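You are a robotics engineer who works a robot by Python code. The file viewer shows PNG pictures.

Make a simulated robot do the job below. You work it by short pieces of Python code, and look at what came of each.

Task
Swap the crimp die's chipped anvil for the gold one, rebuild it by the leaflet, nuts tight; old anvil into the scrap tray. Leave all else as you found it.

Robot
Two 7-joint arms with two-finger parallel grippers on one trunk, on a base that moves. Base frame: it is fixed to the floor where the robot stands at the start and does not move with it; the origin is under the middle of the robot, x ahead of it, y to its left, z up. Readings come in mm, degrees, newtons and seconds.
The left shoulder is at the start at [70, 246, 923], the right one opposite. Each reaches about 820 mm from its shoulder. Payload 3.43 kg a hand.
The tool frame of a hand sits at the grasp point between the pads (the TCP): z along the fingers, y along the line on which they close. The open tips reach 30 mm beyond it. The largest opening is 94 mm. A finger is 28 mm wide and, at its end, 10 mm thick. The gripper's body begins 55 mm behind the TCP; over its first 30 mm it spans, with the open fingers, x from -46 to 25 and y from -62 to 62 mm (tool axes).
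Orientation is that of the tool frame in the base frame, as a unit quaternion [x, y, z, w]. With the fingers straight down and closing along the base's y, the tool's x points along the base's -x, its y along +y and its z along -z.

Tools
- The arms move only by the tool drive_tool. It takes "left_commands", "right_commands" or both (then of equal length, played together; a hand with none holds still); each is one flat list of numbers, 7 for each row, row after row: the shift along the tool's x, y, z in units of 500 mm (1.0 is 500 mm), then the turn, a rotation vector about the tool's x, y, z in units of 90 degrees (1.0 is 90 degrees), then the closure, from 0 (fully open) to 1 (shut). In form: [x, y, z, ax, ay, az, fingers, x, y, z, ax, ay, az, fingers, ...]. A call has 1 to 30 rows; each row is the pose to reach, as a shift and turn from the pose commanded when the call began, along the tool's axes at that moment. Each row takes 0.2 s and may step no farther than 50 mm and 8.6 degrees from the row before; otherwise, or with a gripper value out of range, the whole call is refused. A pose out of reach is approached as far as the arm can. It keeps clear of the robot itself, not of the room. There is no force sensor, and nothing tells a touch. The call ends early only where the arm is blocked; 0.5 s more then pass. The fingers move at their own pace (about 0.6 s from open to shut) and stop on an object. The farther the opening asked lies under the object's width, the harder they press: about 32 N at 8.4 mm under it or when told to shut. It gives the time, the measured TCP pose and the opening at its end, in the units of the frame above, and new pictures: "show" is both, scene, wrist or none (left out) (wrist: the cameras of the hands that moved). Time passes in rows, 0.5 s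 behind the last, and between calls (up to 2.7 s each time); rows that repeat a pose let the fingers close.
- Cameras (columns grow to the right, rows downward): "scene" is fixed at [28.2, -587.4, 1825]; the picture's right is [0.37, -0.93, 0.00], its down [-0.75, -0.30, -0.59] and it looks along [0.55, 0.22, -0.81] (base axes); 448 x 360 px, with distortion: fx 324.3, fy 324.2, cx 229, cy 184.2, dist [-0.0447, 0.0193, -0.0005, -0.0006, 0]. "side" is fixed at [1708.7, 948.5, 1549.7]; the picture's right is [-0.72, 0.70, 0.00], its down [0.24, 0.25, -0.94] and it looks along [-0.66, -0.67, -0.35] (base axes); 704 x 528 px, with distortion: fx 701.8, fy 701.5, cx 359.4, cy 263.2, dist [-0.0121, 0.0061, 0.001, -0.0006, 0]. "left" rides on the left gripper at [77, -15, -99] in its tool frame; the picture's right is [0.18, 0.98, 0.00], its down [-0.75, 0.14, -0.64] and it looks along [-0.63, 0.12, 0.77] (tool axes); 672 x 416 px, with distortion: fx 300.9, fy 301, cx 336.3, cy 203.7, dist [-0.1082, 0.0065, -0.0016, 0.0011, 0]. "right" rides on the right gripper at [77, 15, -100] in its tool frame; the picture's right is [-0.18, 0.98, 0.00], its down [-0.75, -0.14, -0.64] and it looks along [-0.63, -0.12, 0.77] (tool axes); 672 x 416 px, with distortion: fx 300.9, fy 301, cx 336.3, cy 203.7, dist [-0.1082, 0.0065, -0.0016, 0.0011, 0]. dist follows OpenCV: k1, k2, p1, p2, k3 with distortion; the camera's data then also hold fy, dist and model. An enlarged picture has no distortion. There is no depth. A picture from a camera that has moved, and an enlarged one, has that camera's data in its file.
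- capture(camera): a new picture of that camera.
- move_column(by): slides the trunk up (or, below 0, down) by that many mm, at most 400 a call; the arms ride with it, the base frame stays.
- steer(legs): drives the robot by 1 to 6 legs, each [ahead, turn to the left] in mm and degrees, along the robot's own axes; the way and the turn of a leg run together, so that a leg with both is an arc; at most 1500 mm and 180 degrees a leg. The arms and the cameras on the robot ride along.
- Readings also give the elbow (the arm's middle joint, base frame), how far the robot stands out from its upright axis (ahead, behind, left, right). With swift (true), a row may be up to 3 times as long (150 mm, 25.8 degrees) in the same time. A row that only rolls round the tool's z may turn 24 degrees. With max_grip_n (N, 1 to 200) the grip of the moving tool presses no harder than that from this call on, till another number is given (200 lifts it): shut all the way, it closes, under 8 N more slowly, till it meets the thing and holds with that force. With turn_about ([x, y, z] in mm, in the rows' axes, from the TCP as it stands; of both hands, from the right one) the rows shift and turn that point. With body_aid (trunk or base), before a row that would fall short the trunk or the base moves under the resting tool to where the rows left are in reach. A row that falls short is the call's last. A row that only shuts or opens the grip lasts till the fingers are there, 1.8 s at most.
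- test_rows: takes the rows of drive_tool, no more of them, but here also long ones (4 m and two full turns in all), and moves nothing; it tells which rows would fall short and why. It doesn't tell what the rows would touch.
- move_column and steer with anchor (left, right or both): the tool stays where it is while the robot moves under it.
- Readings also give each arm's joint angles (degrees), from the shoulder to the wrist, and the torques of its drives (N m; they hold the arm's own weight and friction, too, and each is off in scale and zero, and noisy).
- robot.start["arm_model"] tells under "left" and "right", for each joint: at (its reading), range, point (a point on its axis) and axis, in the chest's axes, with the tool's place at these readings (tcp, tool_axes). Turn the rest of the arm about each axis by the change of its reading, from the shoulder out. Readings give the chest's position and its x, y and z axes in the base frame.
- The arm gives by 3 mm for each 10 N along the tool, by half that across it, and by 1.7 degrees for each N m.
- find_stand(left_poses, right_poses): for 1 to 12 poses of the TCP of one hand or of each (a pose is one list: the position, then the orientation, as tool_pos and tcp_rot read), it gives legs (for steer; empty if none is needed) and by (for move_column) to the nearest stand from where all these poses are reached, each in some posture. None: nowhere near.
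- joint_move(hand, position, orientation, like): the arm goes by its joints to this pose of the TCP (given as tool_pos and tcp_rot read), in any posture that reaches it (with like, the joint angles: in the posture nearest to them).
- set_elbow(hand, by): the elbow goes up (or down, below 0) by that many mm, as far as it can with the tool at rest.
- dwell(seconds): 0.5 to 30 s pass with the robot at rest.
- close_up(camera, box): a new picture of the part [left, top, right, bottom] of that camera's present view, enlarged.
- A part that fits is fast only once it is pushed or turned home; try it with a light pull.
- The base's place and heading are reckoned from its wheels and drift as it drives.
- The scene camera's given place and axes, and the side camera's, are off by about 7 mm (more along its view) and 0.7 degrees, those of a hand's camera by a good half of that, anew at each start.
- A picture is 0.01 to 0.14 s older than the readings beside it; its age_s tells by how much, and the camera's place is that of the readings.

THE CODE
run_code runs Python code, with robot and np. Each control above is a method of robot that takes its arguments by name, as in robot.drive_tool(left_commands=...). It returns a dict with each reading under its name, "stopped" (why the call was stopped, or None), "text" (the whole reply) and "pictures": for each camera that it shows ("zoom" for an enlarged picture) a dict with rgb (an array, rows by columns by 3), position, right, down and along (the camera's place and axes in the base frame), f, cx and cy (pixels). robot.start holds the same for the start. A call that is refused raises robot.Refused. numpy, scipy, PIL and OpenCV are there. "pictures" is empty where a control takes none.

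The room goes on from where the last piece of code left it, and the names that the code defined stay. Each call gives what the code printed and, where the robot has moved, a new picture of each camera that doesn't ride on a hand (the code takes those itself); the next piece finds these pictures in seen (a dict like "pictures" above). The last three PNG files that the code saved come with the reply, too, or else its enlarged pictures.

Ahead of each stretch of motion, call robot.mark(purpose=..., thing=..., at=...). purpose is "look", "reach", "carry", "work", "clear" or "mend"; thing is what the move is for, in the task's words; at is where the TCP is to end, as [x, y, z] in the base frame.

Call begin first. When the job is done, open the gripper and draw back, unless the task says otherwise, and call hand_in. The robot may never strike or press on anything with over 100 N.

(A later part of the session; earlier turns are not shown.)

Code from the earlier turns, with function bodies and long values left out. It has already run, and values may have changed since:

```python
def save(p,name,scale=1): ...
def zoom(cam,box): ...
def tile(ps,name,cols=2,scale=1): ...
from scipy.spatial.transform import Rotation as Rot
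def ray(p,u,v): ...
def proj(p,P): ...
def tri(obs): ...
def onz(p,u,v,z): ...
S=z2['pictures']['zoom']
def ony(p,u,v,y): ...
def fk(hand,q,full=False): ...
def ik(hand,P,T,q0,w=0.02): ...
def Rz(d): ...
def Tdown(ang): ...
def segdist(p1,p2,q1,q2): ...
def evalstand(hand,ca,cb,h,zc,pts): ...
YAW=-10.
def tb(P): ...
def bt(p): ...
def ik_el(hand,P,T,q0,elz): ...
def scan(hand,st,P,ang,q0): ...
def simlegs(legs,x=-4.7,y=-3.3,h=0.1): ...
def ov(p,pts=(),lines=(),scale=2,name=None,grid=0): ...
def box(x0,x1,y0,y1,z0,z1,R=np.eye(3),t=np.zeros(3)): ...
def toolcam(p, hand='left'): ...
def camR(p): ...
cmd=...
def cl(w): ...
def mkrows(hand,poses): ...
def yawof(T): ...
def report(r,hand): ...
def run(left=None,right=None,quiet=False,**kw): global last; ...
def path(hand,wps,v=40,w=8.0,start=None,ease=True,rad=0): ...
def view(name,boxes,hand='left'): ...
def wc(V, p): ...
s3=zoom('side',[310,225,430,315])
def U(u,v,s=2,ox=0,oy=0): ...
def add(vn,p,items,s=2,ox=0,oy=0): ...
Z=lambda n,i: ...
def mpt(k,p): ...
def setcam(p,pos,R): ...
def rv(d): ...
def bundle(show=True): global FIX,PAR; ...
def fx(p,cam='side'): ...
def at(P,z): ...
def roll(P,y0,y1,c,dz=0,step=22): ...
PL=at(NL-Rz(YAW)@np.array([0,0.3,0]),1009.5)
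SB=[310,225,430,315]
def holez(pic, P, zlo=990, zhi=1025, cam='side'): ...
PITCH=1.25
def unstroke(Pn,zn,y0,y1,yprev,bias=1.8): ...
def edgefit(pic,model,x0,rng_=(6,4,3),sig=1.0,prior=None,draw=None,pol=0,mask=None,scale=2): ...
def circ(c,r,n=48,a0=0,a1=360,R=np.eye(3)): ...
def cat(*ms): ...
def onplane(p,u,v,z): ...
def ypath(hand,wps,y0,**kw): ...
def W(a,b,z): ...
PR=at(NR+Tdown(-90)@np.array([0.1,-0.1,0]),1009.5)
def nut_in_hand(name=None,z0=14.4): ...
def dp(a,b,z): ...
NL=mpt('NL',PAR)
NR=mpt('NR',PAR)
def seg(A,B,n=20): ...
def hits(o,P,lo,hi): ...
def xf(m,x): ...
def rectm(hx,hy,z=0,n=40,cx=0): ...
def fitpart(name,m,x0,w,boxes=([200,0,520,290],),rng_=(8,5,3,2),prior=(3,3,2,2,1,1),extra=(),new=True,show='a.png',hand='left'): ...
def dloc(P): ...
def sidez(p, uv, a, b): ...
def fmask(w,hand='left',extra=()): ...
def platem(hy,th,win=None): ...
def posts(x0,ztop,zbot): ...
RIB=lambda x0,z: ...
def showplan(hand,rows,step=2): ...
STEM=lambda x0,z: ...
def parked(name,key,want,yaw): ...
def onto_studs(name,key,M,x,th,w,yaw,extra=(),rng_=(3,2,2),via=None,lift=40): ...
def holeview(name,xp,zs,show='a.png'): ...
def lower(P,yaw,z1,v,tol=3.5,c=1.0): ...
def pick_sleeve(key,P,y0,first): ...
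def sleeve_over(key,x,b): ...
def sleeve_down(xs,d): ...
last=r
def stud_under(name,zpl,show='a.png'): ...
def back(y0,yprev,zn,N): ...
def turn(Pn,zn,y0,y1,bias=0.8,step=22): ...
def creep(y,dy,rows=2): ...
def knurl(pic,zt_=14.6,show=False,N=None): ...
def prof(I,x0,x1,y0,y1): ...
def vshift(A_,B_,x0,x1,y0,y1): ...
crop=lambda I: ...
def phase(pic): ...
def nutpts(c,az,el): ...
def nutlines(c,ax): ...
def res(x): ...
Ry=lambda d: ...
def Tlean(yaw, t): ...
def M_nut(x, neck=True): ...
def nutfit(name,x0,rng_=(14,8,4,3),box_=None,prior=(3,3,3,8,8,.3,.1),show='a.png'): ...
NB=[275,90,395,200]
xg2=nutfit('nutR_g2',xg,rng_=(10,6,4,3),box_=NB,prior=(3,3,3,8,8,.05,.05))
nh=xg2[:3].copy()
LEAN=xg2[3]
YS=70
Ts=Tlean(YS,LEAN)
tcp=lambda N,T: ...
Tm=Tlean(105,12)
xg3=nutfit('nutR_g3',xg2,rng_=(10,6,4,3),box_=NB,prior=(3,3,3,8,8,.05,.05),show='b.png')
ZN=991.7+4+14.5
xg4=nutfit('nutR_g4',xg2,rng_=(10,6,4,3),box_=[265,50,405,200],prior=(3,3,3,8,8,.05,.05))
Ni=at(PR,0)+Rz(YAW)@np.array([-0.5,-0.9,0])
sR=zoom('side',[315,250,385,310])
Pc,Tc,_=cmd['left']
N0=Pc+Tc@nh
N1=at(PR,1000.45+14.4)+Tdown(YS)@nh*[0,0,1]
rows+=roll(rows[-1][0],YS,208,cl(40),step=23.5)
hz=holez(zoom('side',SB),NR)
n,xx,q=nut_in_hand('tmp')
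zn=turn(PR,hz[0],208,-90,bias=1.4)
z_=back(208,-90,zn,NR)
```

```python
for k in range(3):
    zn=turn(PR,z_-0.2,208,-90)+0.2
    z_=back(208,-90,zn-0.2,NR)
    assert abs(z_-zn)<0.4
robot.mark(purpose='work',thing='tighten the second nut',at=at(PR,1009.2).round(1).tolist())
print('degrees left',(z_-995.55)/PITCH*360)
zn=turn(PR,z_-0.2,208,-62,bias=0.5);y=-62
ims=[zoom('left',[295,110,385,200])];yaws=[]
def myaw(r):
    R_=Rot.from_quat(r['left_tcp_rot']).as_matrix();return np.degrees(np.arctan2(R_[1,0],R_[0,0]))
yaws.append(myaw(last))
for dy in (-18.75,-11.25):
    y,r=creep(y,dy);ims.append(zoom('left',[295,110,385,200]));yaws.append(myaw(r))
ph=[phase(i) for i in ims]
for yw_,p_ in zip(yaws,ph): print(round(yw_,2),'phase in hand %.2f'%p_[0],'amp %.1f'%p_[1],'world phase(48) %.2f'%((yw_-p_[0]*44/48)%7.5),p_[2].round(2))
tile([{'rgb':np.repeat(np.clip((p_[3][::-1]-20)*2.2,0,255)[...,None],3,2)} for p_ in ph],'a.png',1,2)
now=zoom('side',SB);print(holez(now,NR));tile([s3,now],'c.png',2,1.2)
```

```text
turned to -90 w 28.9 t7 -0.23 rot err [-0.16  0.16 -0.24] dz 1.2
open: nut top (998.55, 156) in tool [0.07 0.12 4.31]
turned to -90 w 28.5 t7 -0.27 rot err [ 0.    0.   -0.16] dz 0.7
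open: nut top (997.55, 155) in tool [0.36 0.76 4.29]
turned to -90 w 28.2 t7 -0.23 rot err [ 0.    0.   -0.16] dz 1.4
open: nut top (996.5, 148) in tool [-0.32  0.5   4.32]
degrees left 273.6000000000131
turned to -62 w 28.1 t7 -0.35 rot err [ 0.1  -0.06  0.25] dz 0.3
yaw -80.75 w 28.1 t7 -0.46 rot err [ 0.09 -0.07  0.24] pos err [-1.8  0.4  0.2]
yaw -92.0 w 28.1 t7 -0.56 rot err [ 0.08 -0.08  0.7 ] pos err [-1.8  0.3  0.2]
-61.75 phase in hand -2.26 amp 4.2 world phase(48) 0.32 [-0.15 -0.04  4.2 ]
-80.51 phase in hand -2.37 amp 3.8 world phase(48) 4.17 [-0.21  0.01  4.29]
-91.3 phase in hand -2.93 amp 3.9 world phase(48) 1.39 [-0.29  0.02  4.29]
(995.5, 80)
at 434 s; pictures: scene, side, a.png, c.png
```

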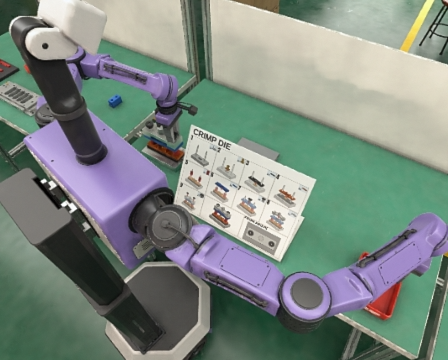

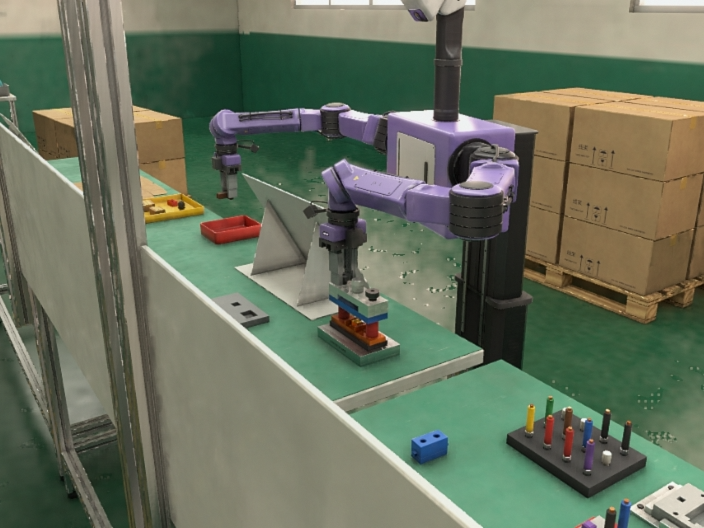

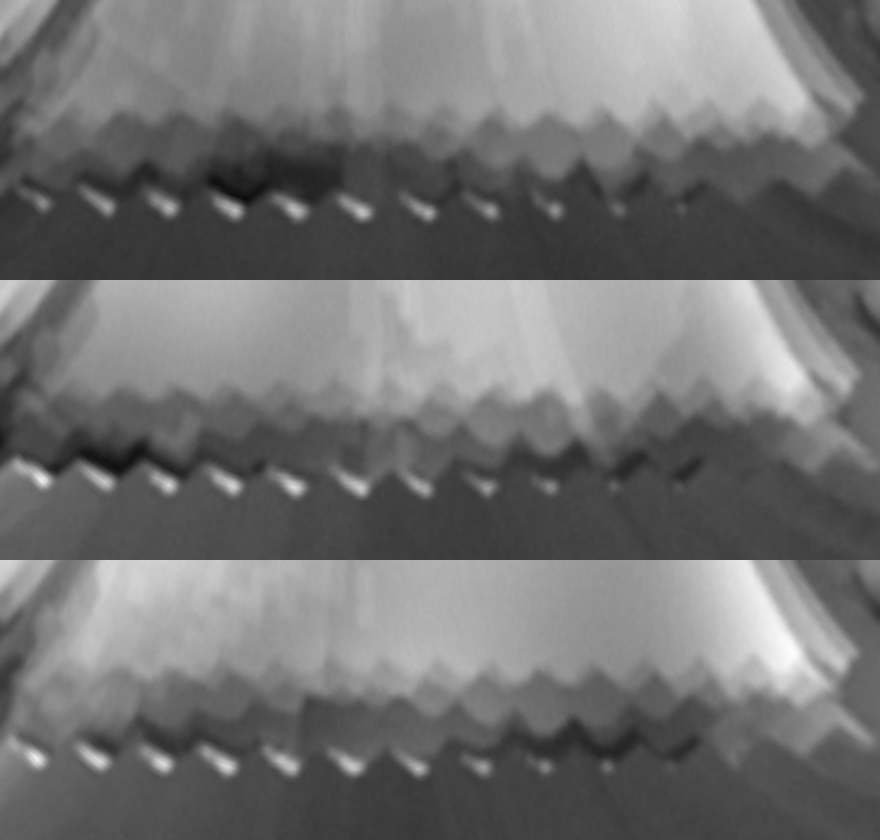

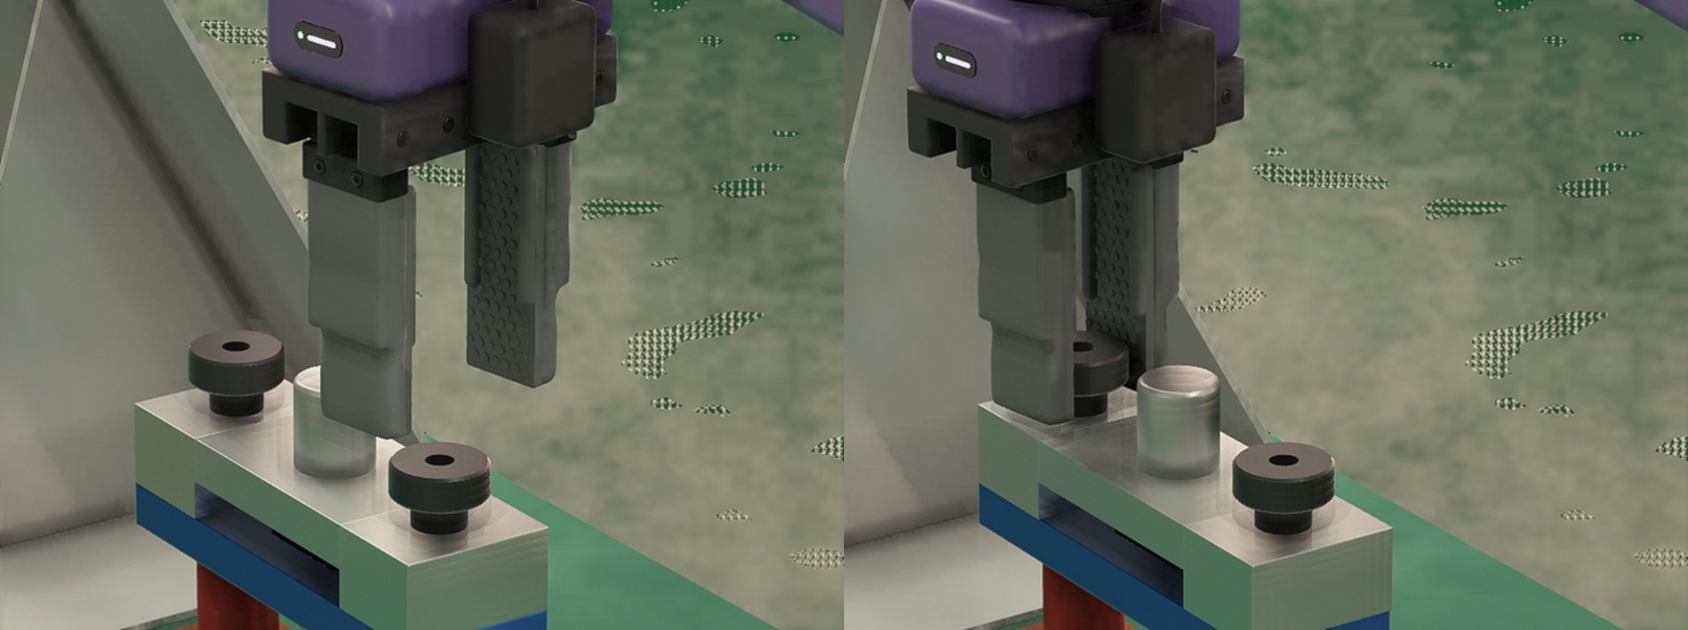

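```python
Pc,Tc,_=cmd['left']
run([(Pc,Tc,cl(40))]+roll(Pc,y,-31,cl(40),step=23.5),quiet=True);y=-31
im0=zoom('left',[295,110,385,200]);y0=myaw(last)
run([(Pc,Tdown(y),1.0)],quiet=True);print('w',last['left_width'])
ims=[im0,zoom('left',[295,110,385,200])];yaws=[y0,myaw(last)];ph=[phase(i) for i in ims]
for dy in (-11.25,-11.25,-18.75,-18.75):
    y,r=creep(y,dy);ims.append(zoom('left',[295,110,385,200]));yaws.append(myaw(r));ph.append(phase(ims[-1]))
    w_=[(a_-p_[0]*44/48)%7.5 for a_,p_ in zip(yaws,ph)]
    still=lambda i:abs((w_[i]-w_[i-1]+3.75)%7.5-3.75)<0.8
    if len(w_)>=4 and still(-1) and still(-2): break
for yw_,p_ in zip(yaws,ph): print(round(yw_,2),'phase in hand %.2f'%p_[0],'amp %.1f'%p_[1],'world phase(48) %.2f'%((yw_-p_[0]*44/48)%7.5),p_[2].round(2))
tile([{'rgb':np.repeat(np.clip((p_[3][::-1]-20)*2.2,0,255)[...,None],3,2)} for p_ in ph],'a.png',2,1.6)
now=zoom('side',SB);print(holez(now,NR));tile([s3,now],'c.png',2,1.2)
```

```text
w 28.2
yaw -42.25 w 28.2 t7 -0.55 rot err [-0.04 -0.11  0.78] pos err [-2.1  0.6 -0.2]
yaw -53.5 w 28.2 t7 -0.64 rot err [0.15 0.05 0.78] pos err [-1.4  1.5  0.2]
yaw -72.25 w 28.3 t7 -0.72 rot err [0.16 0.02 0.8 ] pos err [-1.1  1.3  0.2]
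yaw -91.0 w 28.9 t7 -0.46 rot err [ 0.16 -0.    0.35] pos err [-1.   1.1  0.2]
-31.07 phase in hand -2.43 amp 4.1 world phase(48) 1.16 [-0.33 -0.1   4.21]
-31.07 phase in hand -2.41 amp 3.4 world phase(48) 1.13 [-0.52  0.03  4.28]
-41.47 phase in hand -3.91 amp 4.0 world phase(48) 7.11 [-0.09  0.02  4.2 ]
-52.72 phase in hand 3.13 amp 4.4 world phase(48) 4.41 [ 0.13 -0.    4.18]
-71.45 phase in hand 0.79 amp 4.0 world phase(48) 2.83 [-0.24  0.06  4.28]
-90.65 phase in hand -0.98 amp 3.7 world phase(48) 0.25 [-0.42  0.09  4.3 ]
(995.35, 80)
at 441 s; pictures: scene, side, a.png, c.png
```

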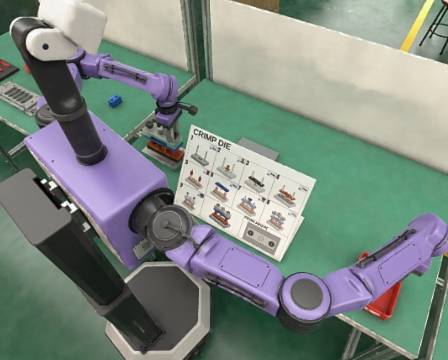

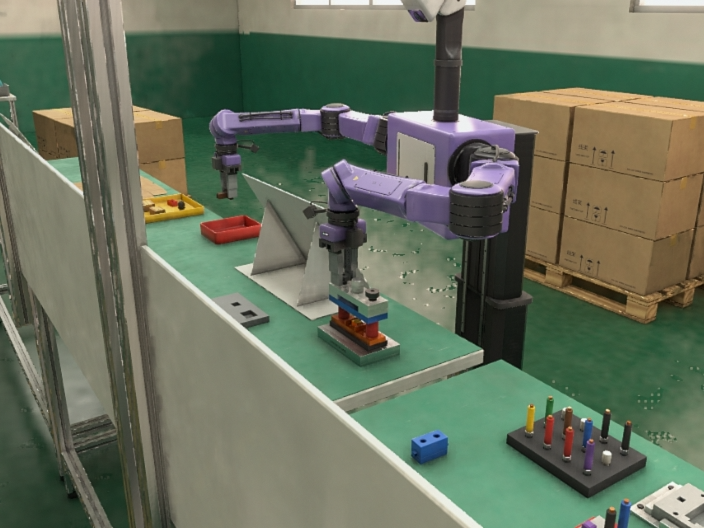

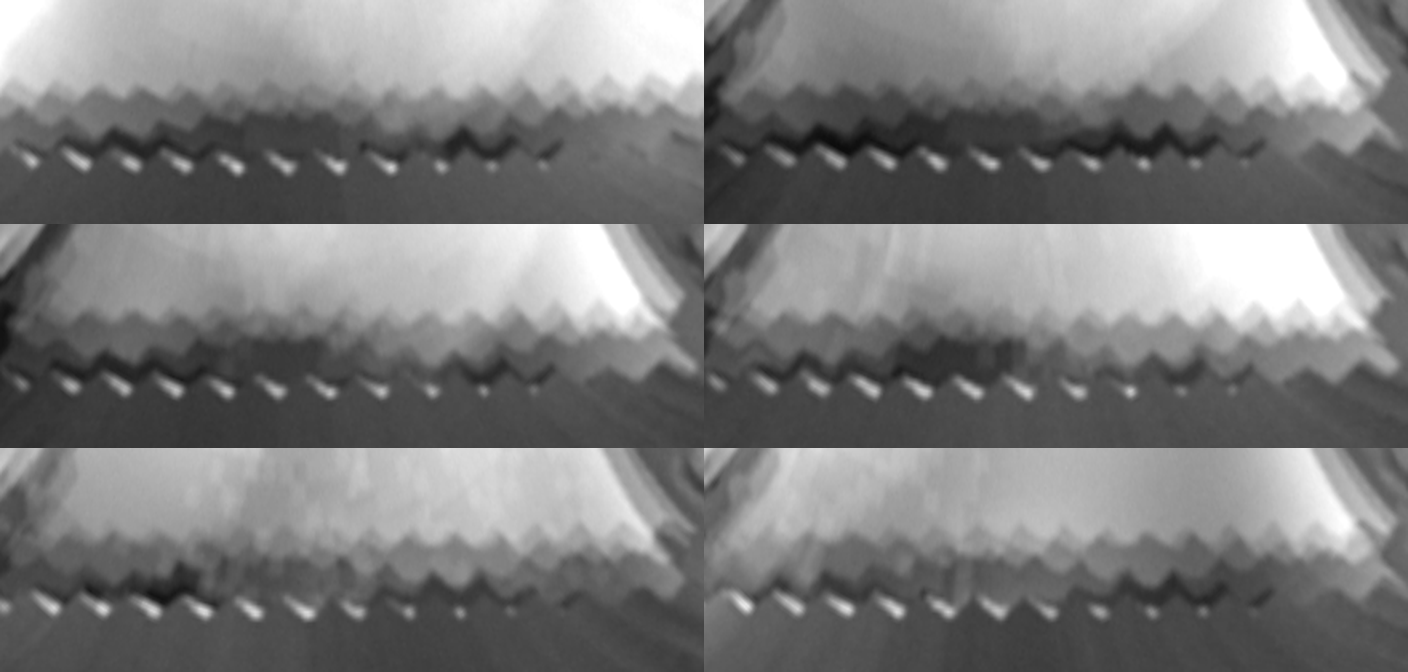

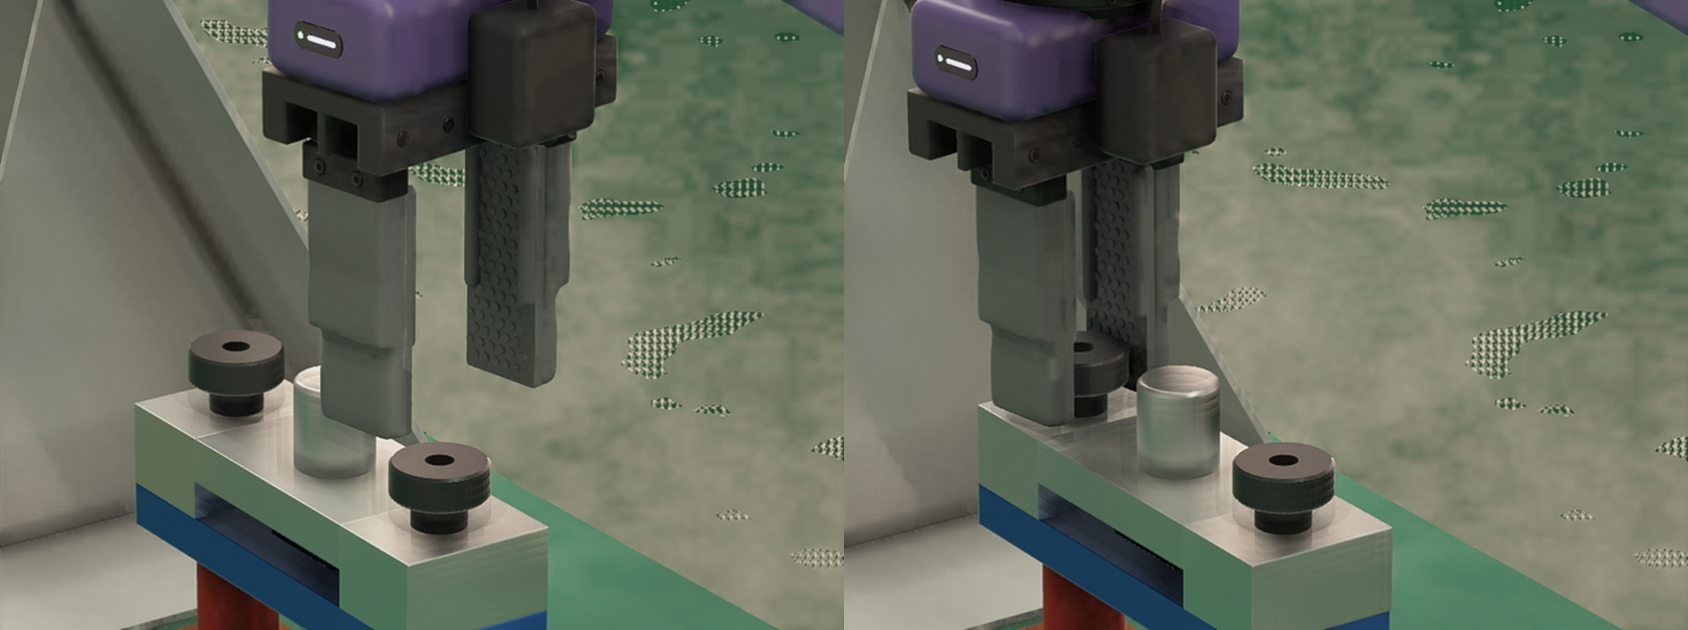

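```python
Pc,Tc,_=cmd['left']
robot.mark(purpose='clear',thing='second nut',at=at(Pc,1040).round(1).tolist())
run([(Pc,Tc,cl(43))],quiet=True)
def holefit(pic,N):
    p=fx(pic);x,q=edgefit(p,lambda x:circ(at(N,x[0])+np.array(p['right'])*x[1],x[2]),[995.4,0,4.34],rng_=(3,2,2),sig=0.7,prior=[5,5,.2]);return x.round(3),q
nows=[zoom('side',SB) for k in range(2)]
for N in (NL,NR):
    print('orig',holefit(s3,N),holez(s3,N))
    for now in nows: print(' now',holefit(now,N),holez(now,N))
tile([s3,now],'c.png',2,1.2)
```

```text
orig (array([995.42,  -0.13,   4.2 ]), (48, 48, 0.01)) (995.4, 188)
 now (array([995.35,  -0.13,   4.2 ]), (48, 48, 0.01)) (995.35, 179)
 now (array([995.35,  -0.13,   4.2 ]), (48, 48, 0.01)) (995.35, 179)
orig (array([995.62,  -0.12,   4.18]), (48, 48, 0.01)) (995.6, 173)
 now (array([995.39,  -0.15,   4.14]), (48, 48, 0.02)) (995.4, 133)
 now (array([995.38,  -0.14,   4.14]), (48, 48, 0.01)) (995.4, 134)
at 441 s; pictures: scene, side, c.png
```

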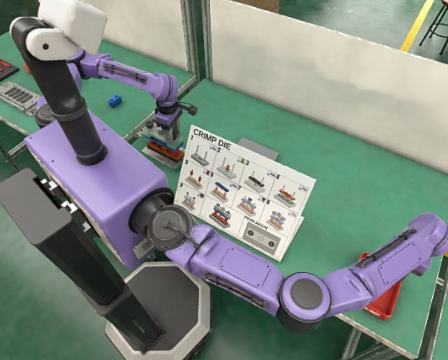

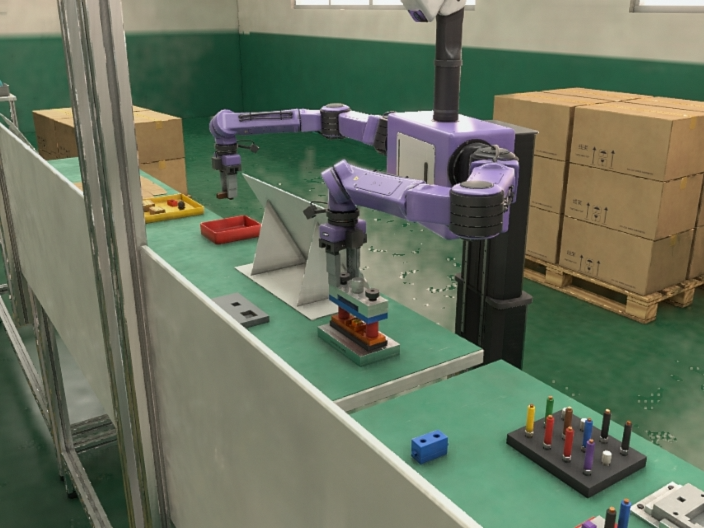

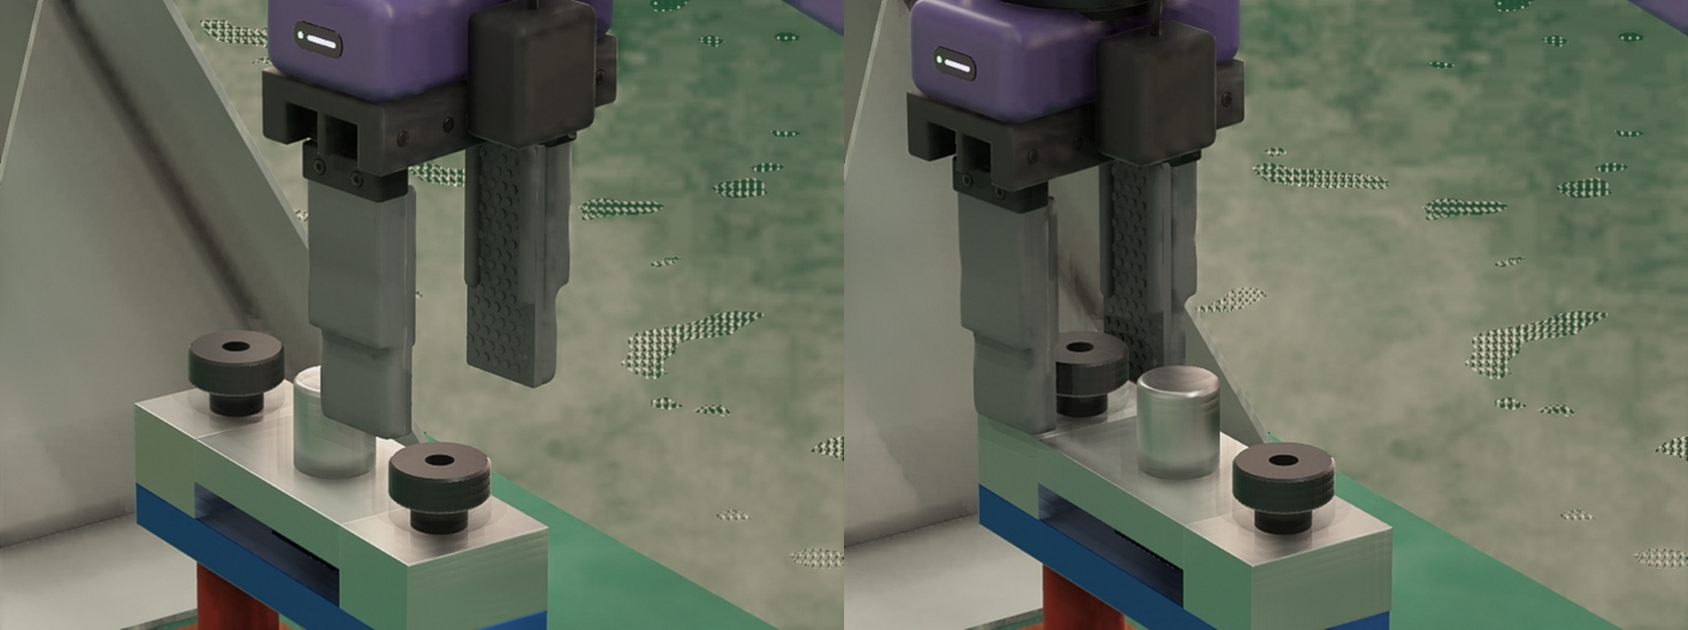

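```python
Pg=at(PL,1009.4)
robot.mark(purpose='reach',thing='first nut, final tightening',at=Pg.round(1).tolist())
rows=ypath('left',[(at(Pc,1041),y+14,cl(43),20),(at(Pg,1041),-36,cl(43),30),(Pg,-12,cl(43),14)],y,rad=0.5,w=8.3)
for P_,T,c in rows: print(tb(P_).round(0),end=' ')
run(rows);y=-12
im0=zoom('left',[295,110,385,200]);y0=myaw(last);p0=phase(im0);print(p0[2])
assert np.abs(p0[2][:2]).max()<2.6
robot.mark(purpose='work',thing='tighten the first nut',at=Pg.round(1).tolist())
run([(Pg,Tdown(y),1.0)],quiet=True);print('w',last['left_width'])
ims=[zoom('left',[295,110,385,200])];yaws=[myaw(last)];ph=[phase(i) for i in ims];ws=[last['left_width']]
for dy in (-11.25,-11.25,-18.75,-18.75,-18.75):
    y,r=creep(y,dy,rows=2 if dy>-12 else 3);ims.append(zoom('left',[295,110,385,200]));yaws.append(myaw(r));ph.append(phase(ims[-1]));ws.append(r['left_width'])
    if y<-50 and max(ws[1:])-min(ws[1:])>0.5 and ws[-1]>28.7: break
for yw_,p_ in zip(yaws,ph): print(round(yw_,2),'phase in hand %.2f'%p_[0],'amp %.1f'%p_[1],'world phase(48) %.2f'%((yw_-p_[0]*44/48)%7.5),p_[2].round(2))
now=zoom('side',SB);tile([s3,now],'c.png',2,1.2)
```

```text
[   7.  -55. 1018.] [   7.  -54. 1035.] [   7.  -40. 1041.] [   7.  -18. 1041.] [   7.    3. 1041.] [   7.   24. 1041.] [   7.   45. 1041.] [   7.   55. 1035.] [   7.   55. 1025.] [   7.   55. 1015.] [   7.   55. 1009.] left t 444.1 cmd(tb) [   7.3   54.8 1009.4] yaw -12.0 err [-1.3  1.8  0.7] rot err [0.   0.   0.07] w 42.9
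   q [102.8, 82.3, 75.6, 137.2, -56.6, -106.0, -81.7] tau [7.74, -0.14, 7.25, 0.21, -0.13, 0.09, -0.17] elbow [-156.  351. 1215.] chest z 1205.7  
[0.41 0.93 4.29]
w 28.7
yaw -23.25 w 28.7 t7 -0.68 rot err [-0.25 -0.07  0.99] pos err [-1.5  1.6  0.1]
yaw -34.5 w 28.7 t7 -0.48 rot err [0.   0.   0.67] pos err [-1.8  1.8  0.1]
yaw -53.25 w 28.5 t7 -0.7 rot err [ 0.1  -0.05  1.04] pos err [-1.6  1.4  1. ]
yaw -72.0 w 28.9 t7 -0.39 rot err [ 0.19 -0.13  0.3 ] pos err [-1.4  1.2  0.9]
yaw -90.75 w 28.8 t7 -0.56 rot err [ 0.24 -0.24  0.51] pos err [-1.6  1.2  0.8]
-11.93 phase in hand 2.05 amp 3.8 world phase(48) 1.19 [0.42 0.01 4.29]
-22.26 phase in hand -0.78 amp 3.3 world phase(48) 0.95 [-0.08  0.04  4.29]
-33.83 phase in hand 3.12 amp 2.9 world phase(48) 0.81 [0.23 0.02 4.29]
-52.21 phase in hand -0.19 amp 3.3 world phase(48) 0.46 [-0.45  0.02  4.3 ]
-71.7 phase in hand 3.08 amp 3.3 world phase(48) 0.48 [-0.68  0.04  4.32]
-90.24 phase in hand -0.31 amp 3.3 world phase(48) 0.04 [-0.73  0.04  4.32]
at 450 s; pictures: scene, side, c.png
```

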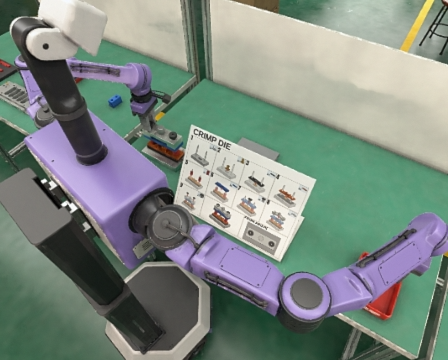

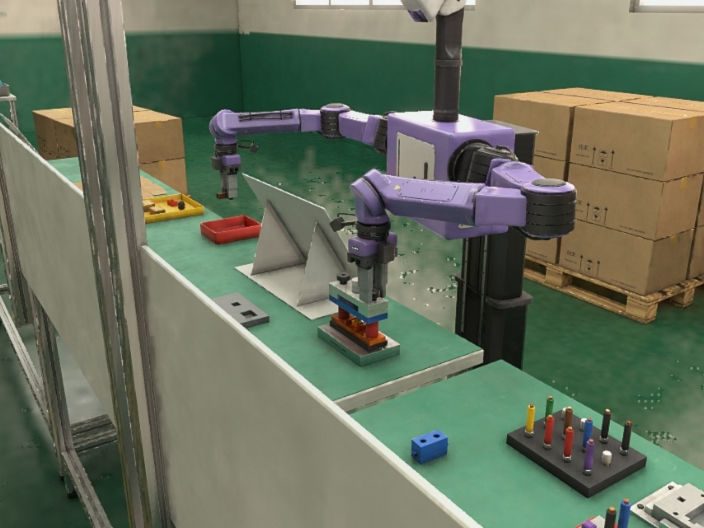

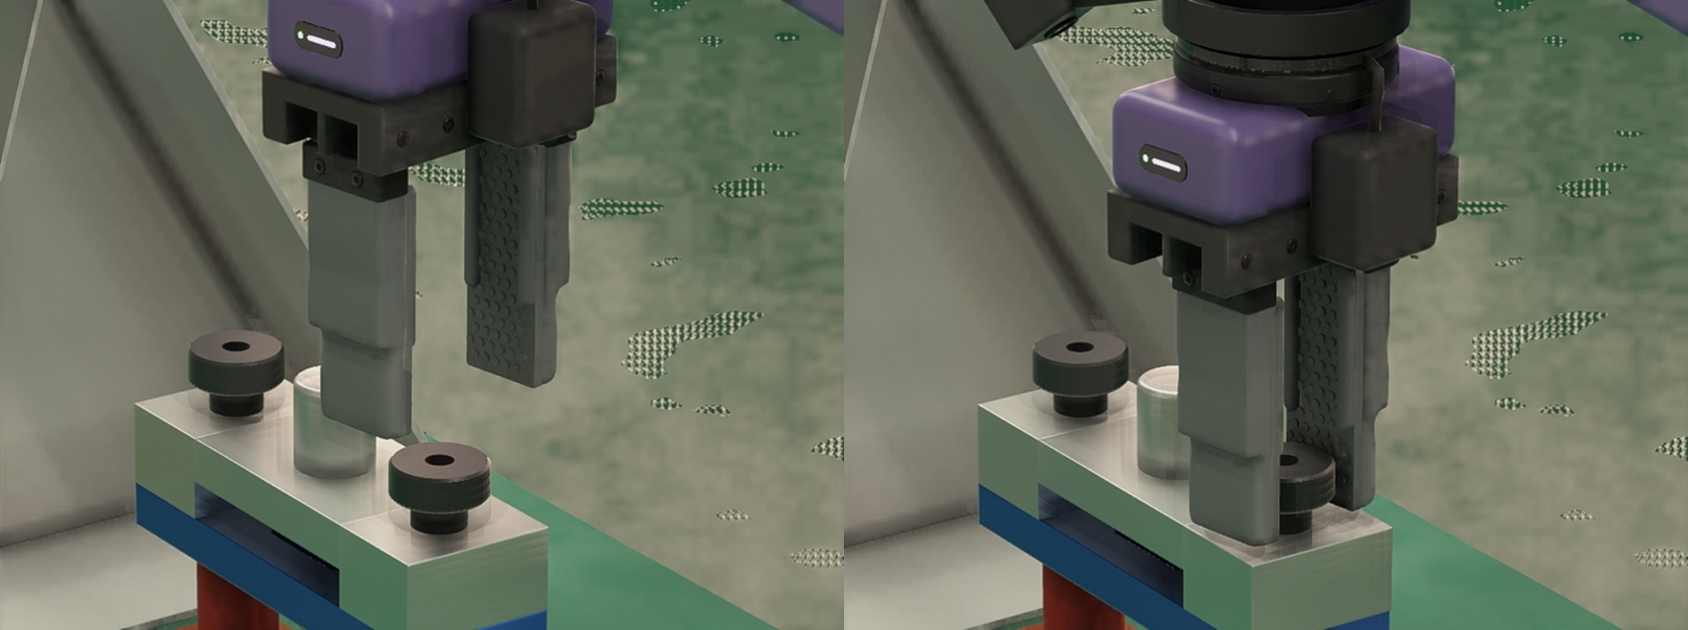

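```python
hp=robot.capture(camera='right')['pictures']['right'];tile([hp],'a.png',1,2)
tile([zoom('side',[185,170,285,250])],'b.png',1,1.6)
tile([zoom('scene',[345,235,425,335])],'c.png',1,2)
print(cmd['right'],tb(cmd['right'][0]))
```

```text
[array([ 497.06, -873.35, 1010.  ]), array([[-0.98,  0.17,  0.  ],
       [ 0.17,  0.98,  0.  ],
       [ 0.  ,  0.  , -1.  ]]), 1.0] [ -95. -866. 1010.]
at 450 s; pictures: a.png, b.png, c.png
```

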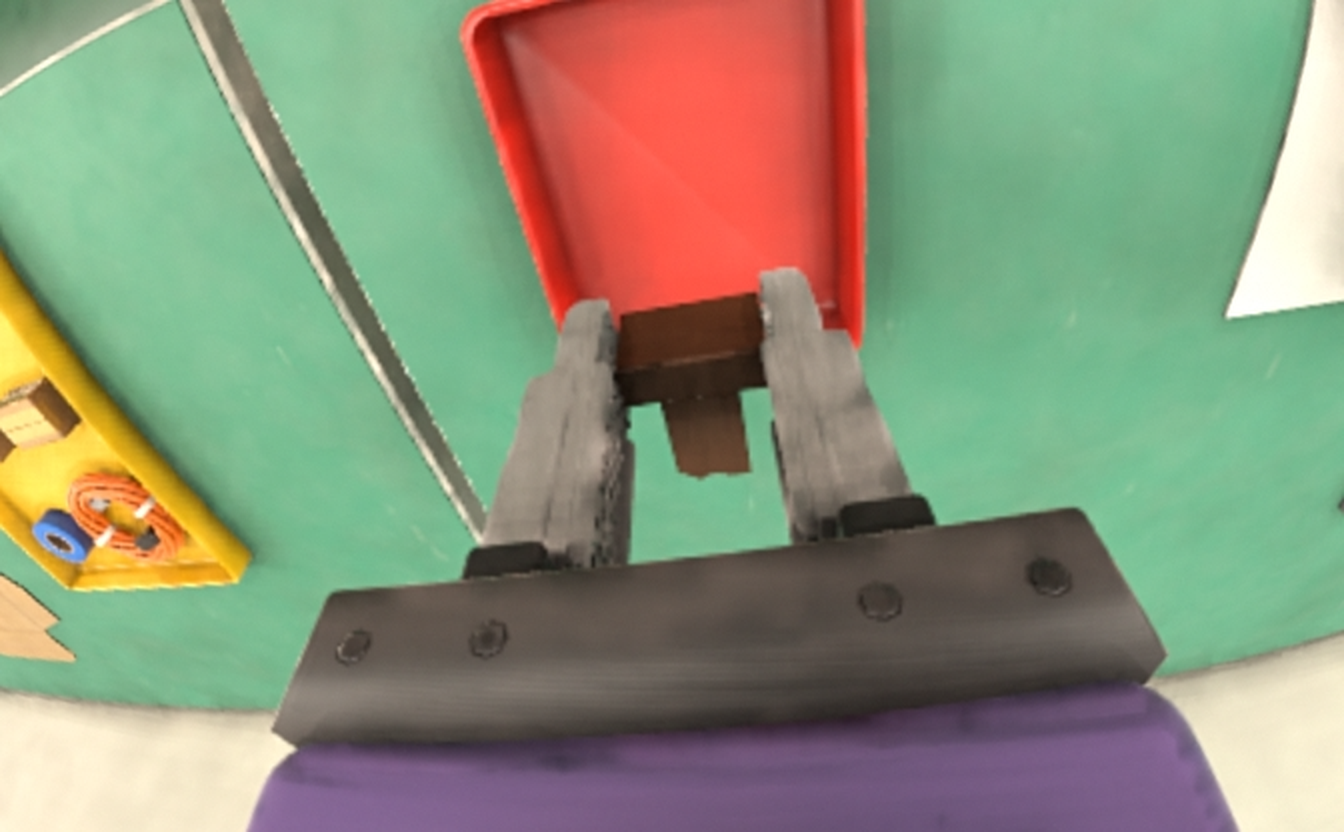

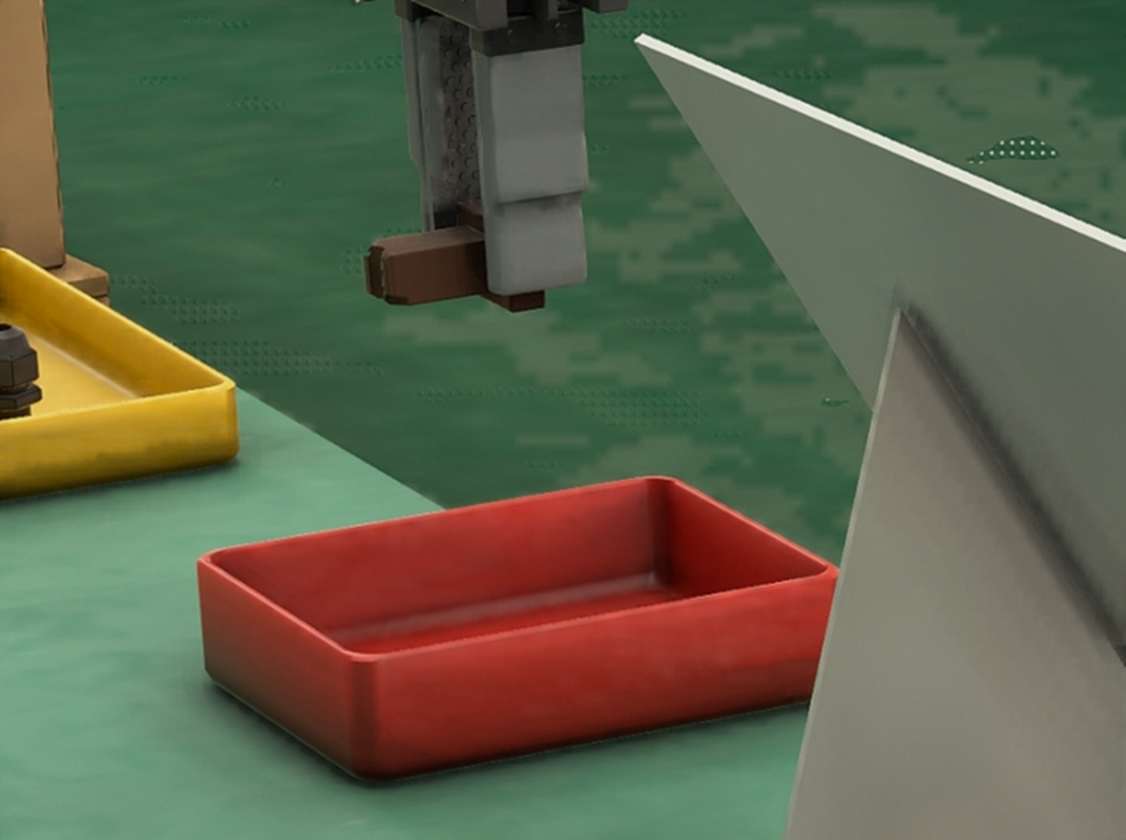

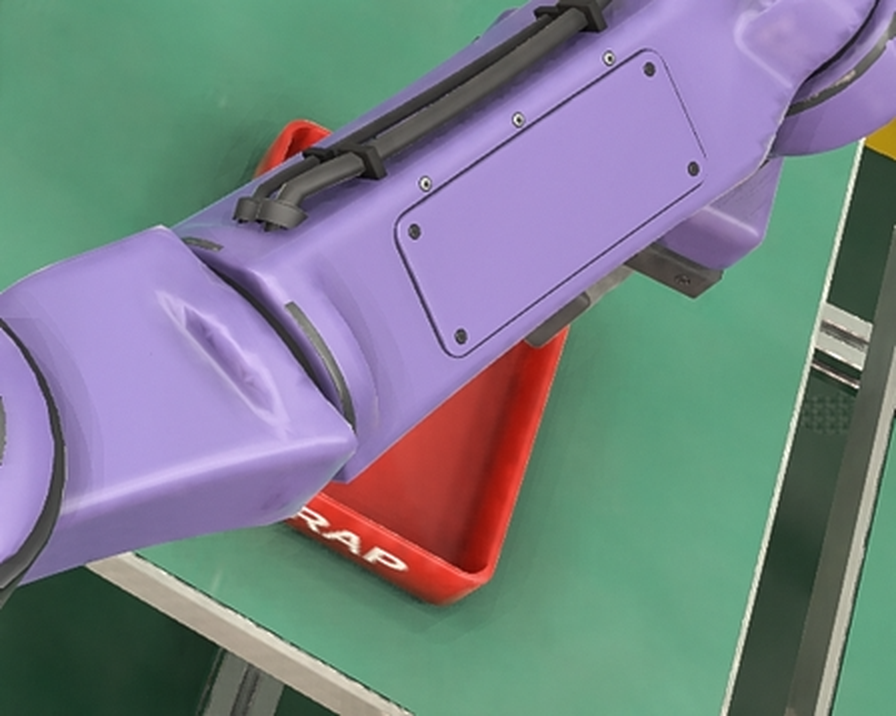

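```python
Pc,Tc,_=cmd['left'];Pr_,Tr_,_=cmd['right'];LEND=W(30,110,1140)
lrows=ypath('left',[(at(Pc,1045),y+10,cl(50),18),(LEND,y+45,0.0,24)],y,rad=0.6)
rrows=path('right',[(at(Pr_,912),Tr_,1.0,24),(at(Pr_,890.5),Tr_,1.0,7)],rad=0.5)
n=max(len(lrows),len(rrows));pad=lambda r:r+[r[-1]]*(n-len(r))
print(robot.test_rows(left_commands=mkrows('left',pad(lrows)),right_commands=mkrows('right',pad(rrows)))['text'])
robot.mark(purpose='clear',thing='first nut',at=LEND.round(1).tolist())
run([(Pc,Tc,cl(43))],quiet=True)
robot.mark(purpose='carry',thing='old anvil into the scrap tray',at=at(Pr_,890.5).round(1).tolist())
run(lrows,rrows)
hp=robot.capture(camera='right')['pictures']['right'];tile([hp],'a.png',1,2)
tile([zoom('side',[185,170,285,250])],'b.png',1,1.6)
now=zoom('side',[300,260,420,380]);tile([S,now],'c.png',2,1.5)
```

```text
every row is in reach
left t 453.1 cmd(tb) [  30.  110. 1140.] yaw -45.8 err [-1.4  0.1  0.4] rot err [-0.24 -0.27 -0.26] w 93.9
   q [121.9, 85.3, 80.6, 127.7, -24.5, -134.0, -109.9] tau [7.2, -4.22, 7.64, -2.13, -0.11, 0.08, -0.18] elbow [-171.  359. 1230.] chest z 1206.6  
right t 453.1 cmd(tb) [ -95.  -866.   890.5] yaw 170.0 err [-1.2  1.8  2. ] rot err [ 0.   0.  -0.1] w 35.3
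   q [93.5, 78.1, 62.1, 62.5, -54.1, -81.5, -6.5] tau [9.74, -1.66, 6.74, -1.58, 0.04, -0.11, 0.03] elbow [-356. -683. 1199.] chest z 1206.6
at 453 s; pictures: scene, side, a.png, b.png
```

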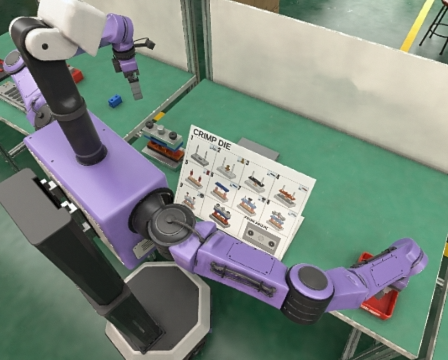

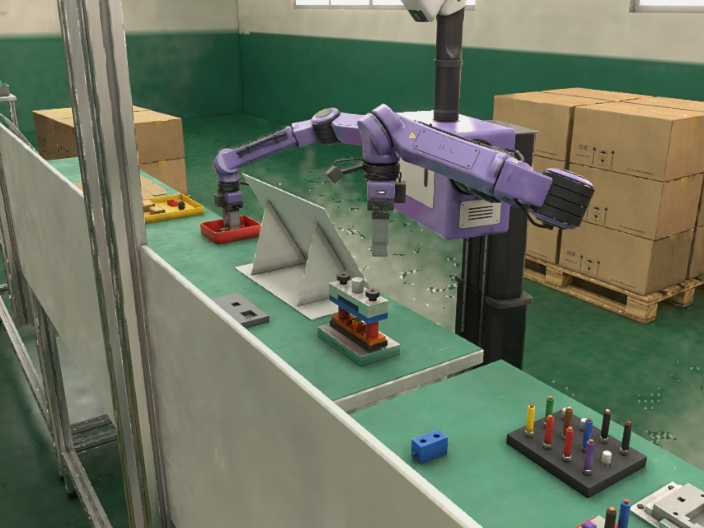

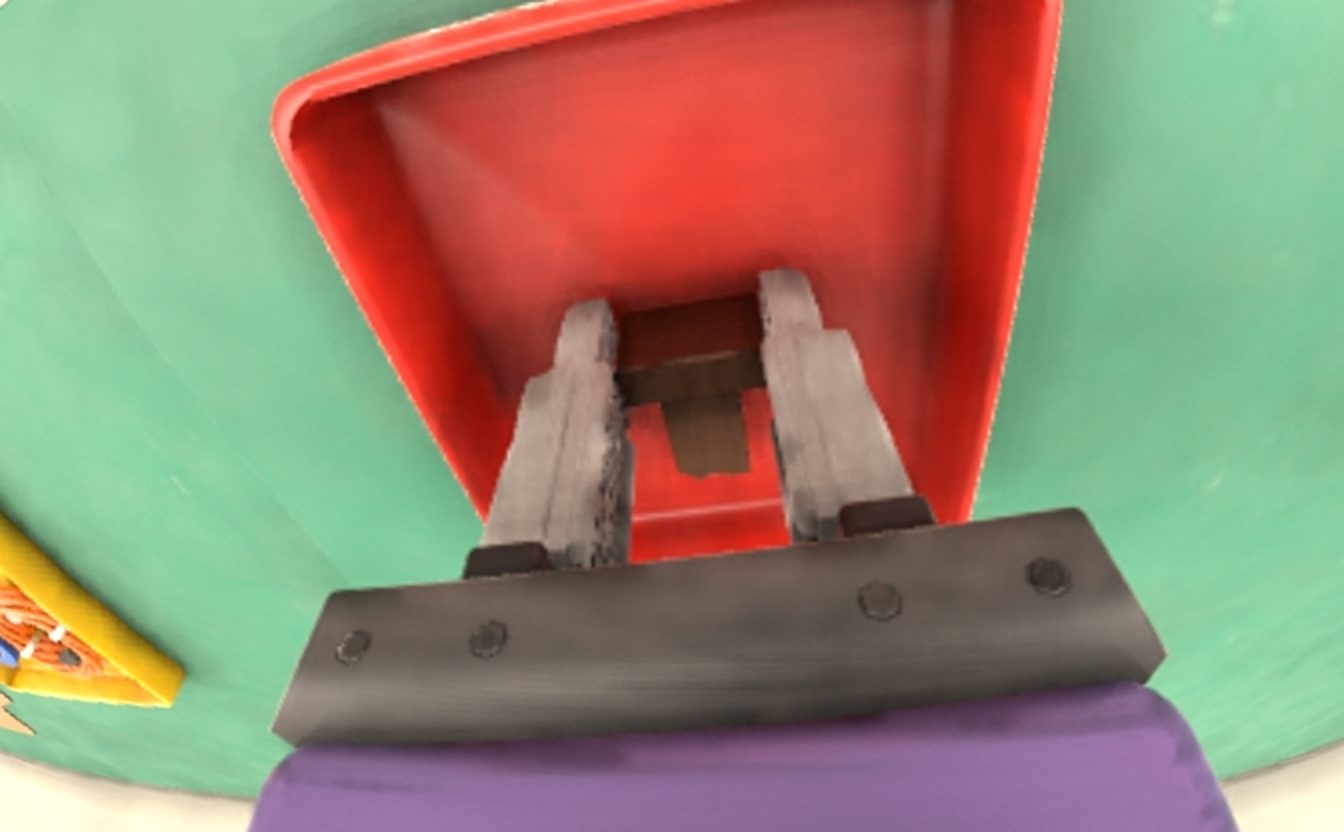

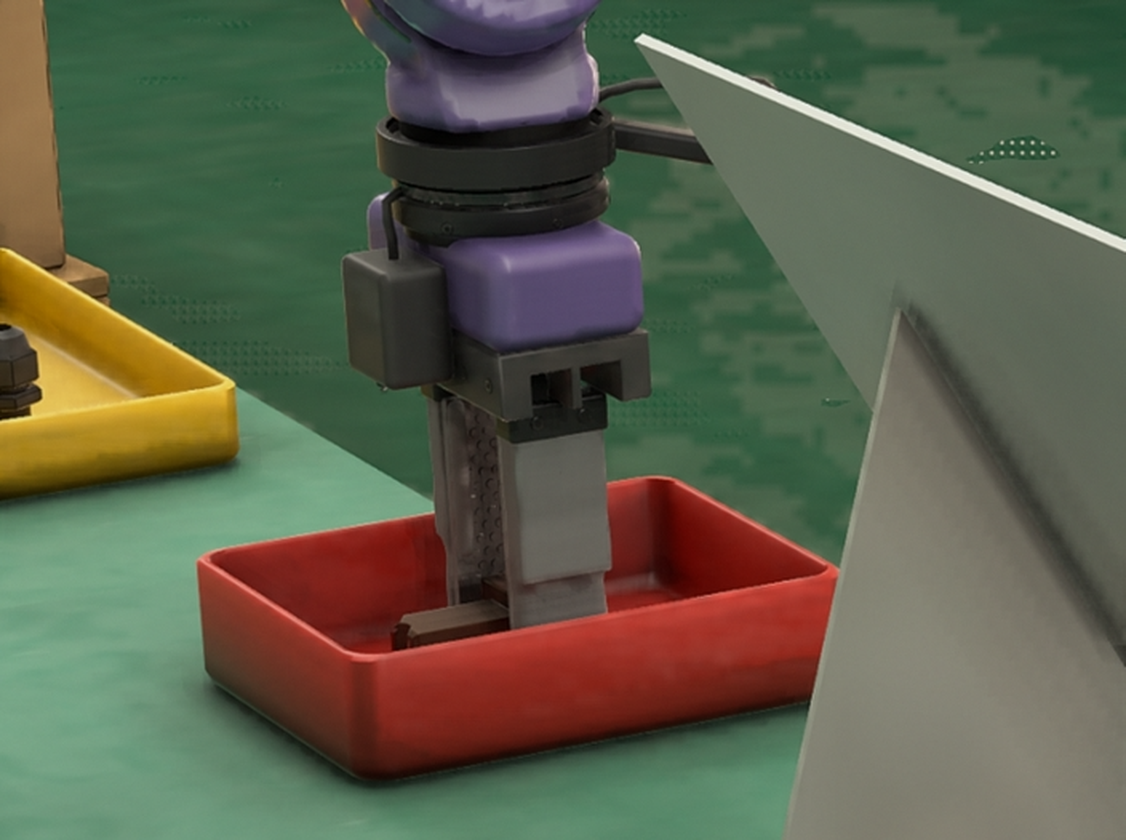

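```python
run(right=[(at(Pr_,888.7),Tr_,1.0)],quiet=True)
robot.mark(purpose='clear',thing='old anvil',at=at(Pr_,1040).round(1).tolist())
run(right=[(at(Pr_,888.7),Tr_,cl(54))],quiet=True)
run(right=path('right',[(at(Pr_,935),Tr_,cl(54),20),(at(Pr_,1040),Tr_,0.0,35)],rad=0.5))
hp=robot.capture(camera='right')['pictures']['right'];tile([hp],'a.png',1,2)
now=zoom('side',[300,260,420,380]);tile([S,now],'b.png',2,1.5)
tile([zoom('scene',[170,120,325,270])],'c.png',1,3)
n2_=zoom('side',SB)
for N in (NL,NR): print('orig',holefit(s3,N)[0],'now',holefit(n2_,N)[0])
```

```text
right t 457.0 cmd(tb) [ -95. -866. 1040.] yaw 170.0 err [-3.   1.1  1.5] rot err [ 0.21 -0.25 -0.33] w 93.6
   q [113.3, 83.2, 67.6, 67.8, -51.0, -111.9, 8.9] tau [10.03, -7.41, 7.77, -0.52, 0.03, -0.08, 0.09] elbow [-380. -684. 1222.] chest z 1206.0  
orig [995.42  -0.13   4.2 ] now [995.36  -0.02   4.17]
orig [995.62  -0.12   4.18] now [995.36  -0.05   4.14]
at 457 s; pictures: scene, side, a.png, c.png
```

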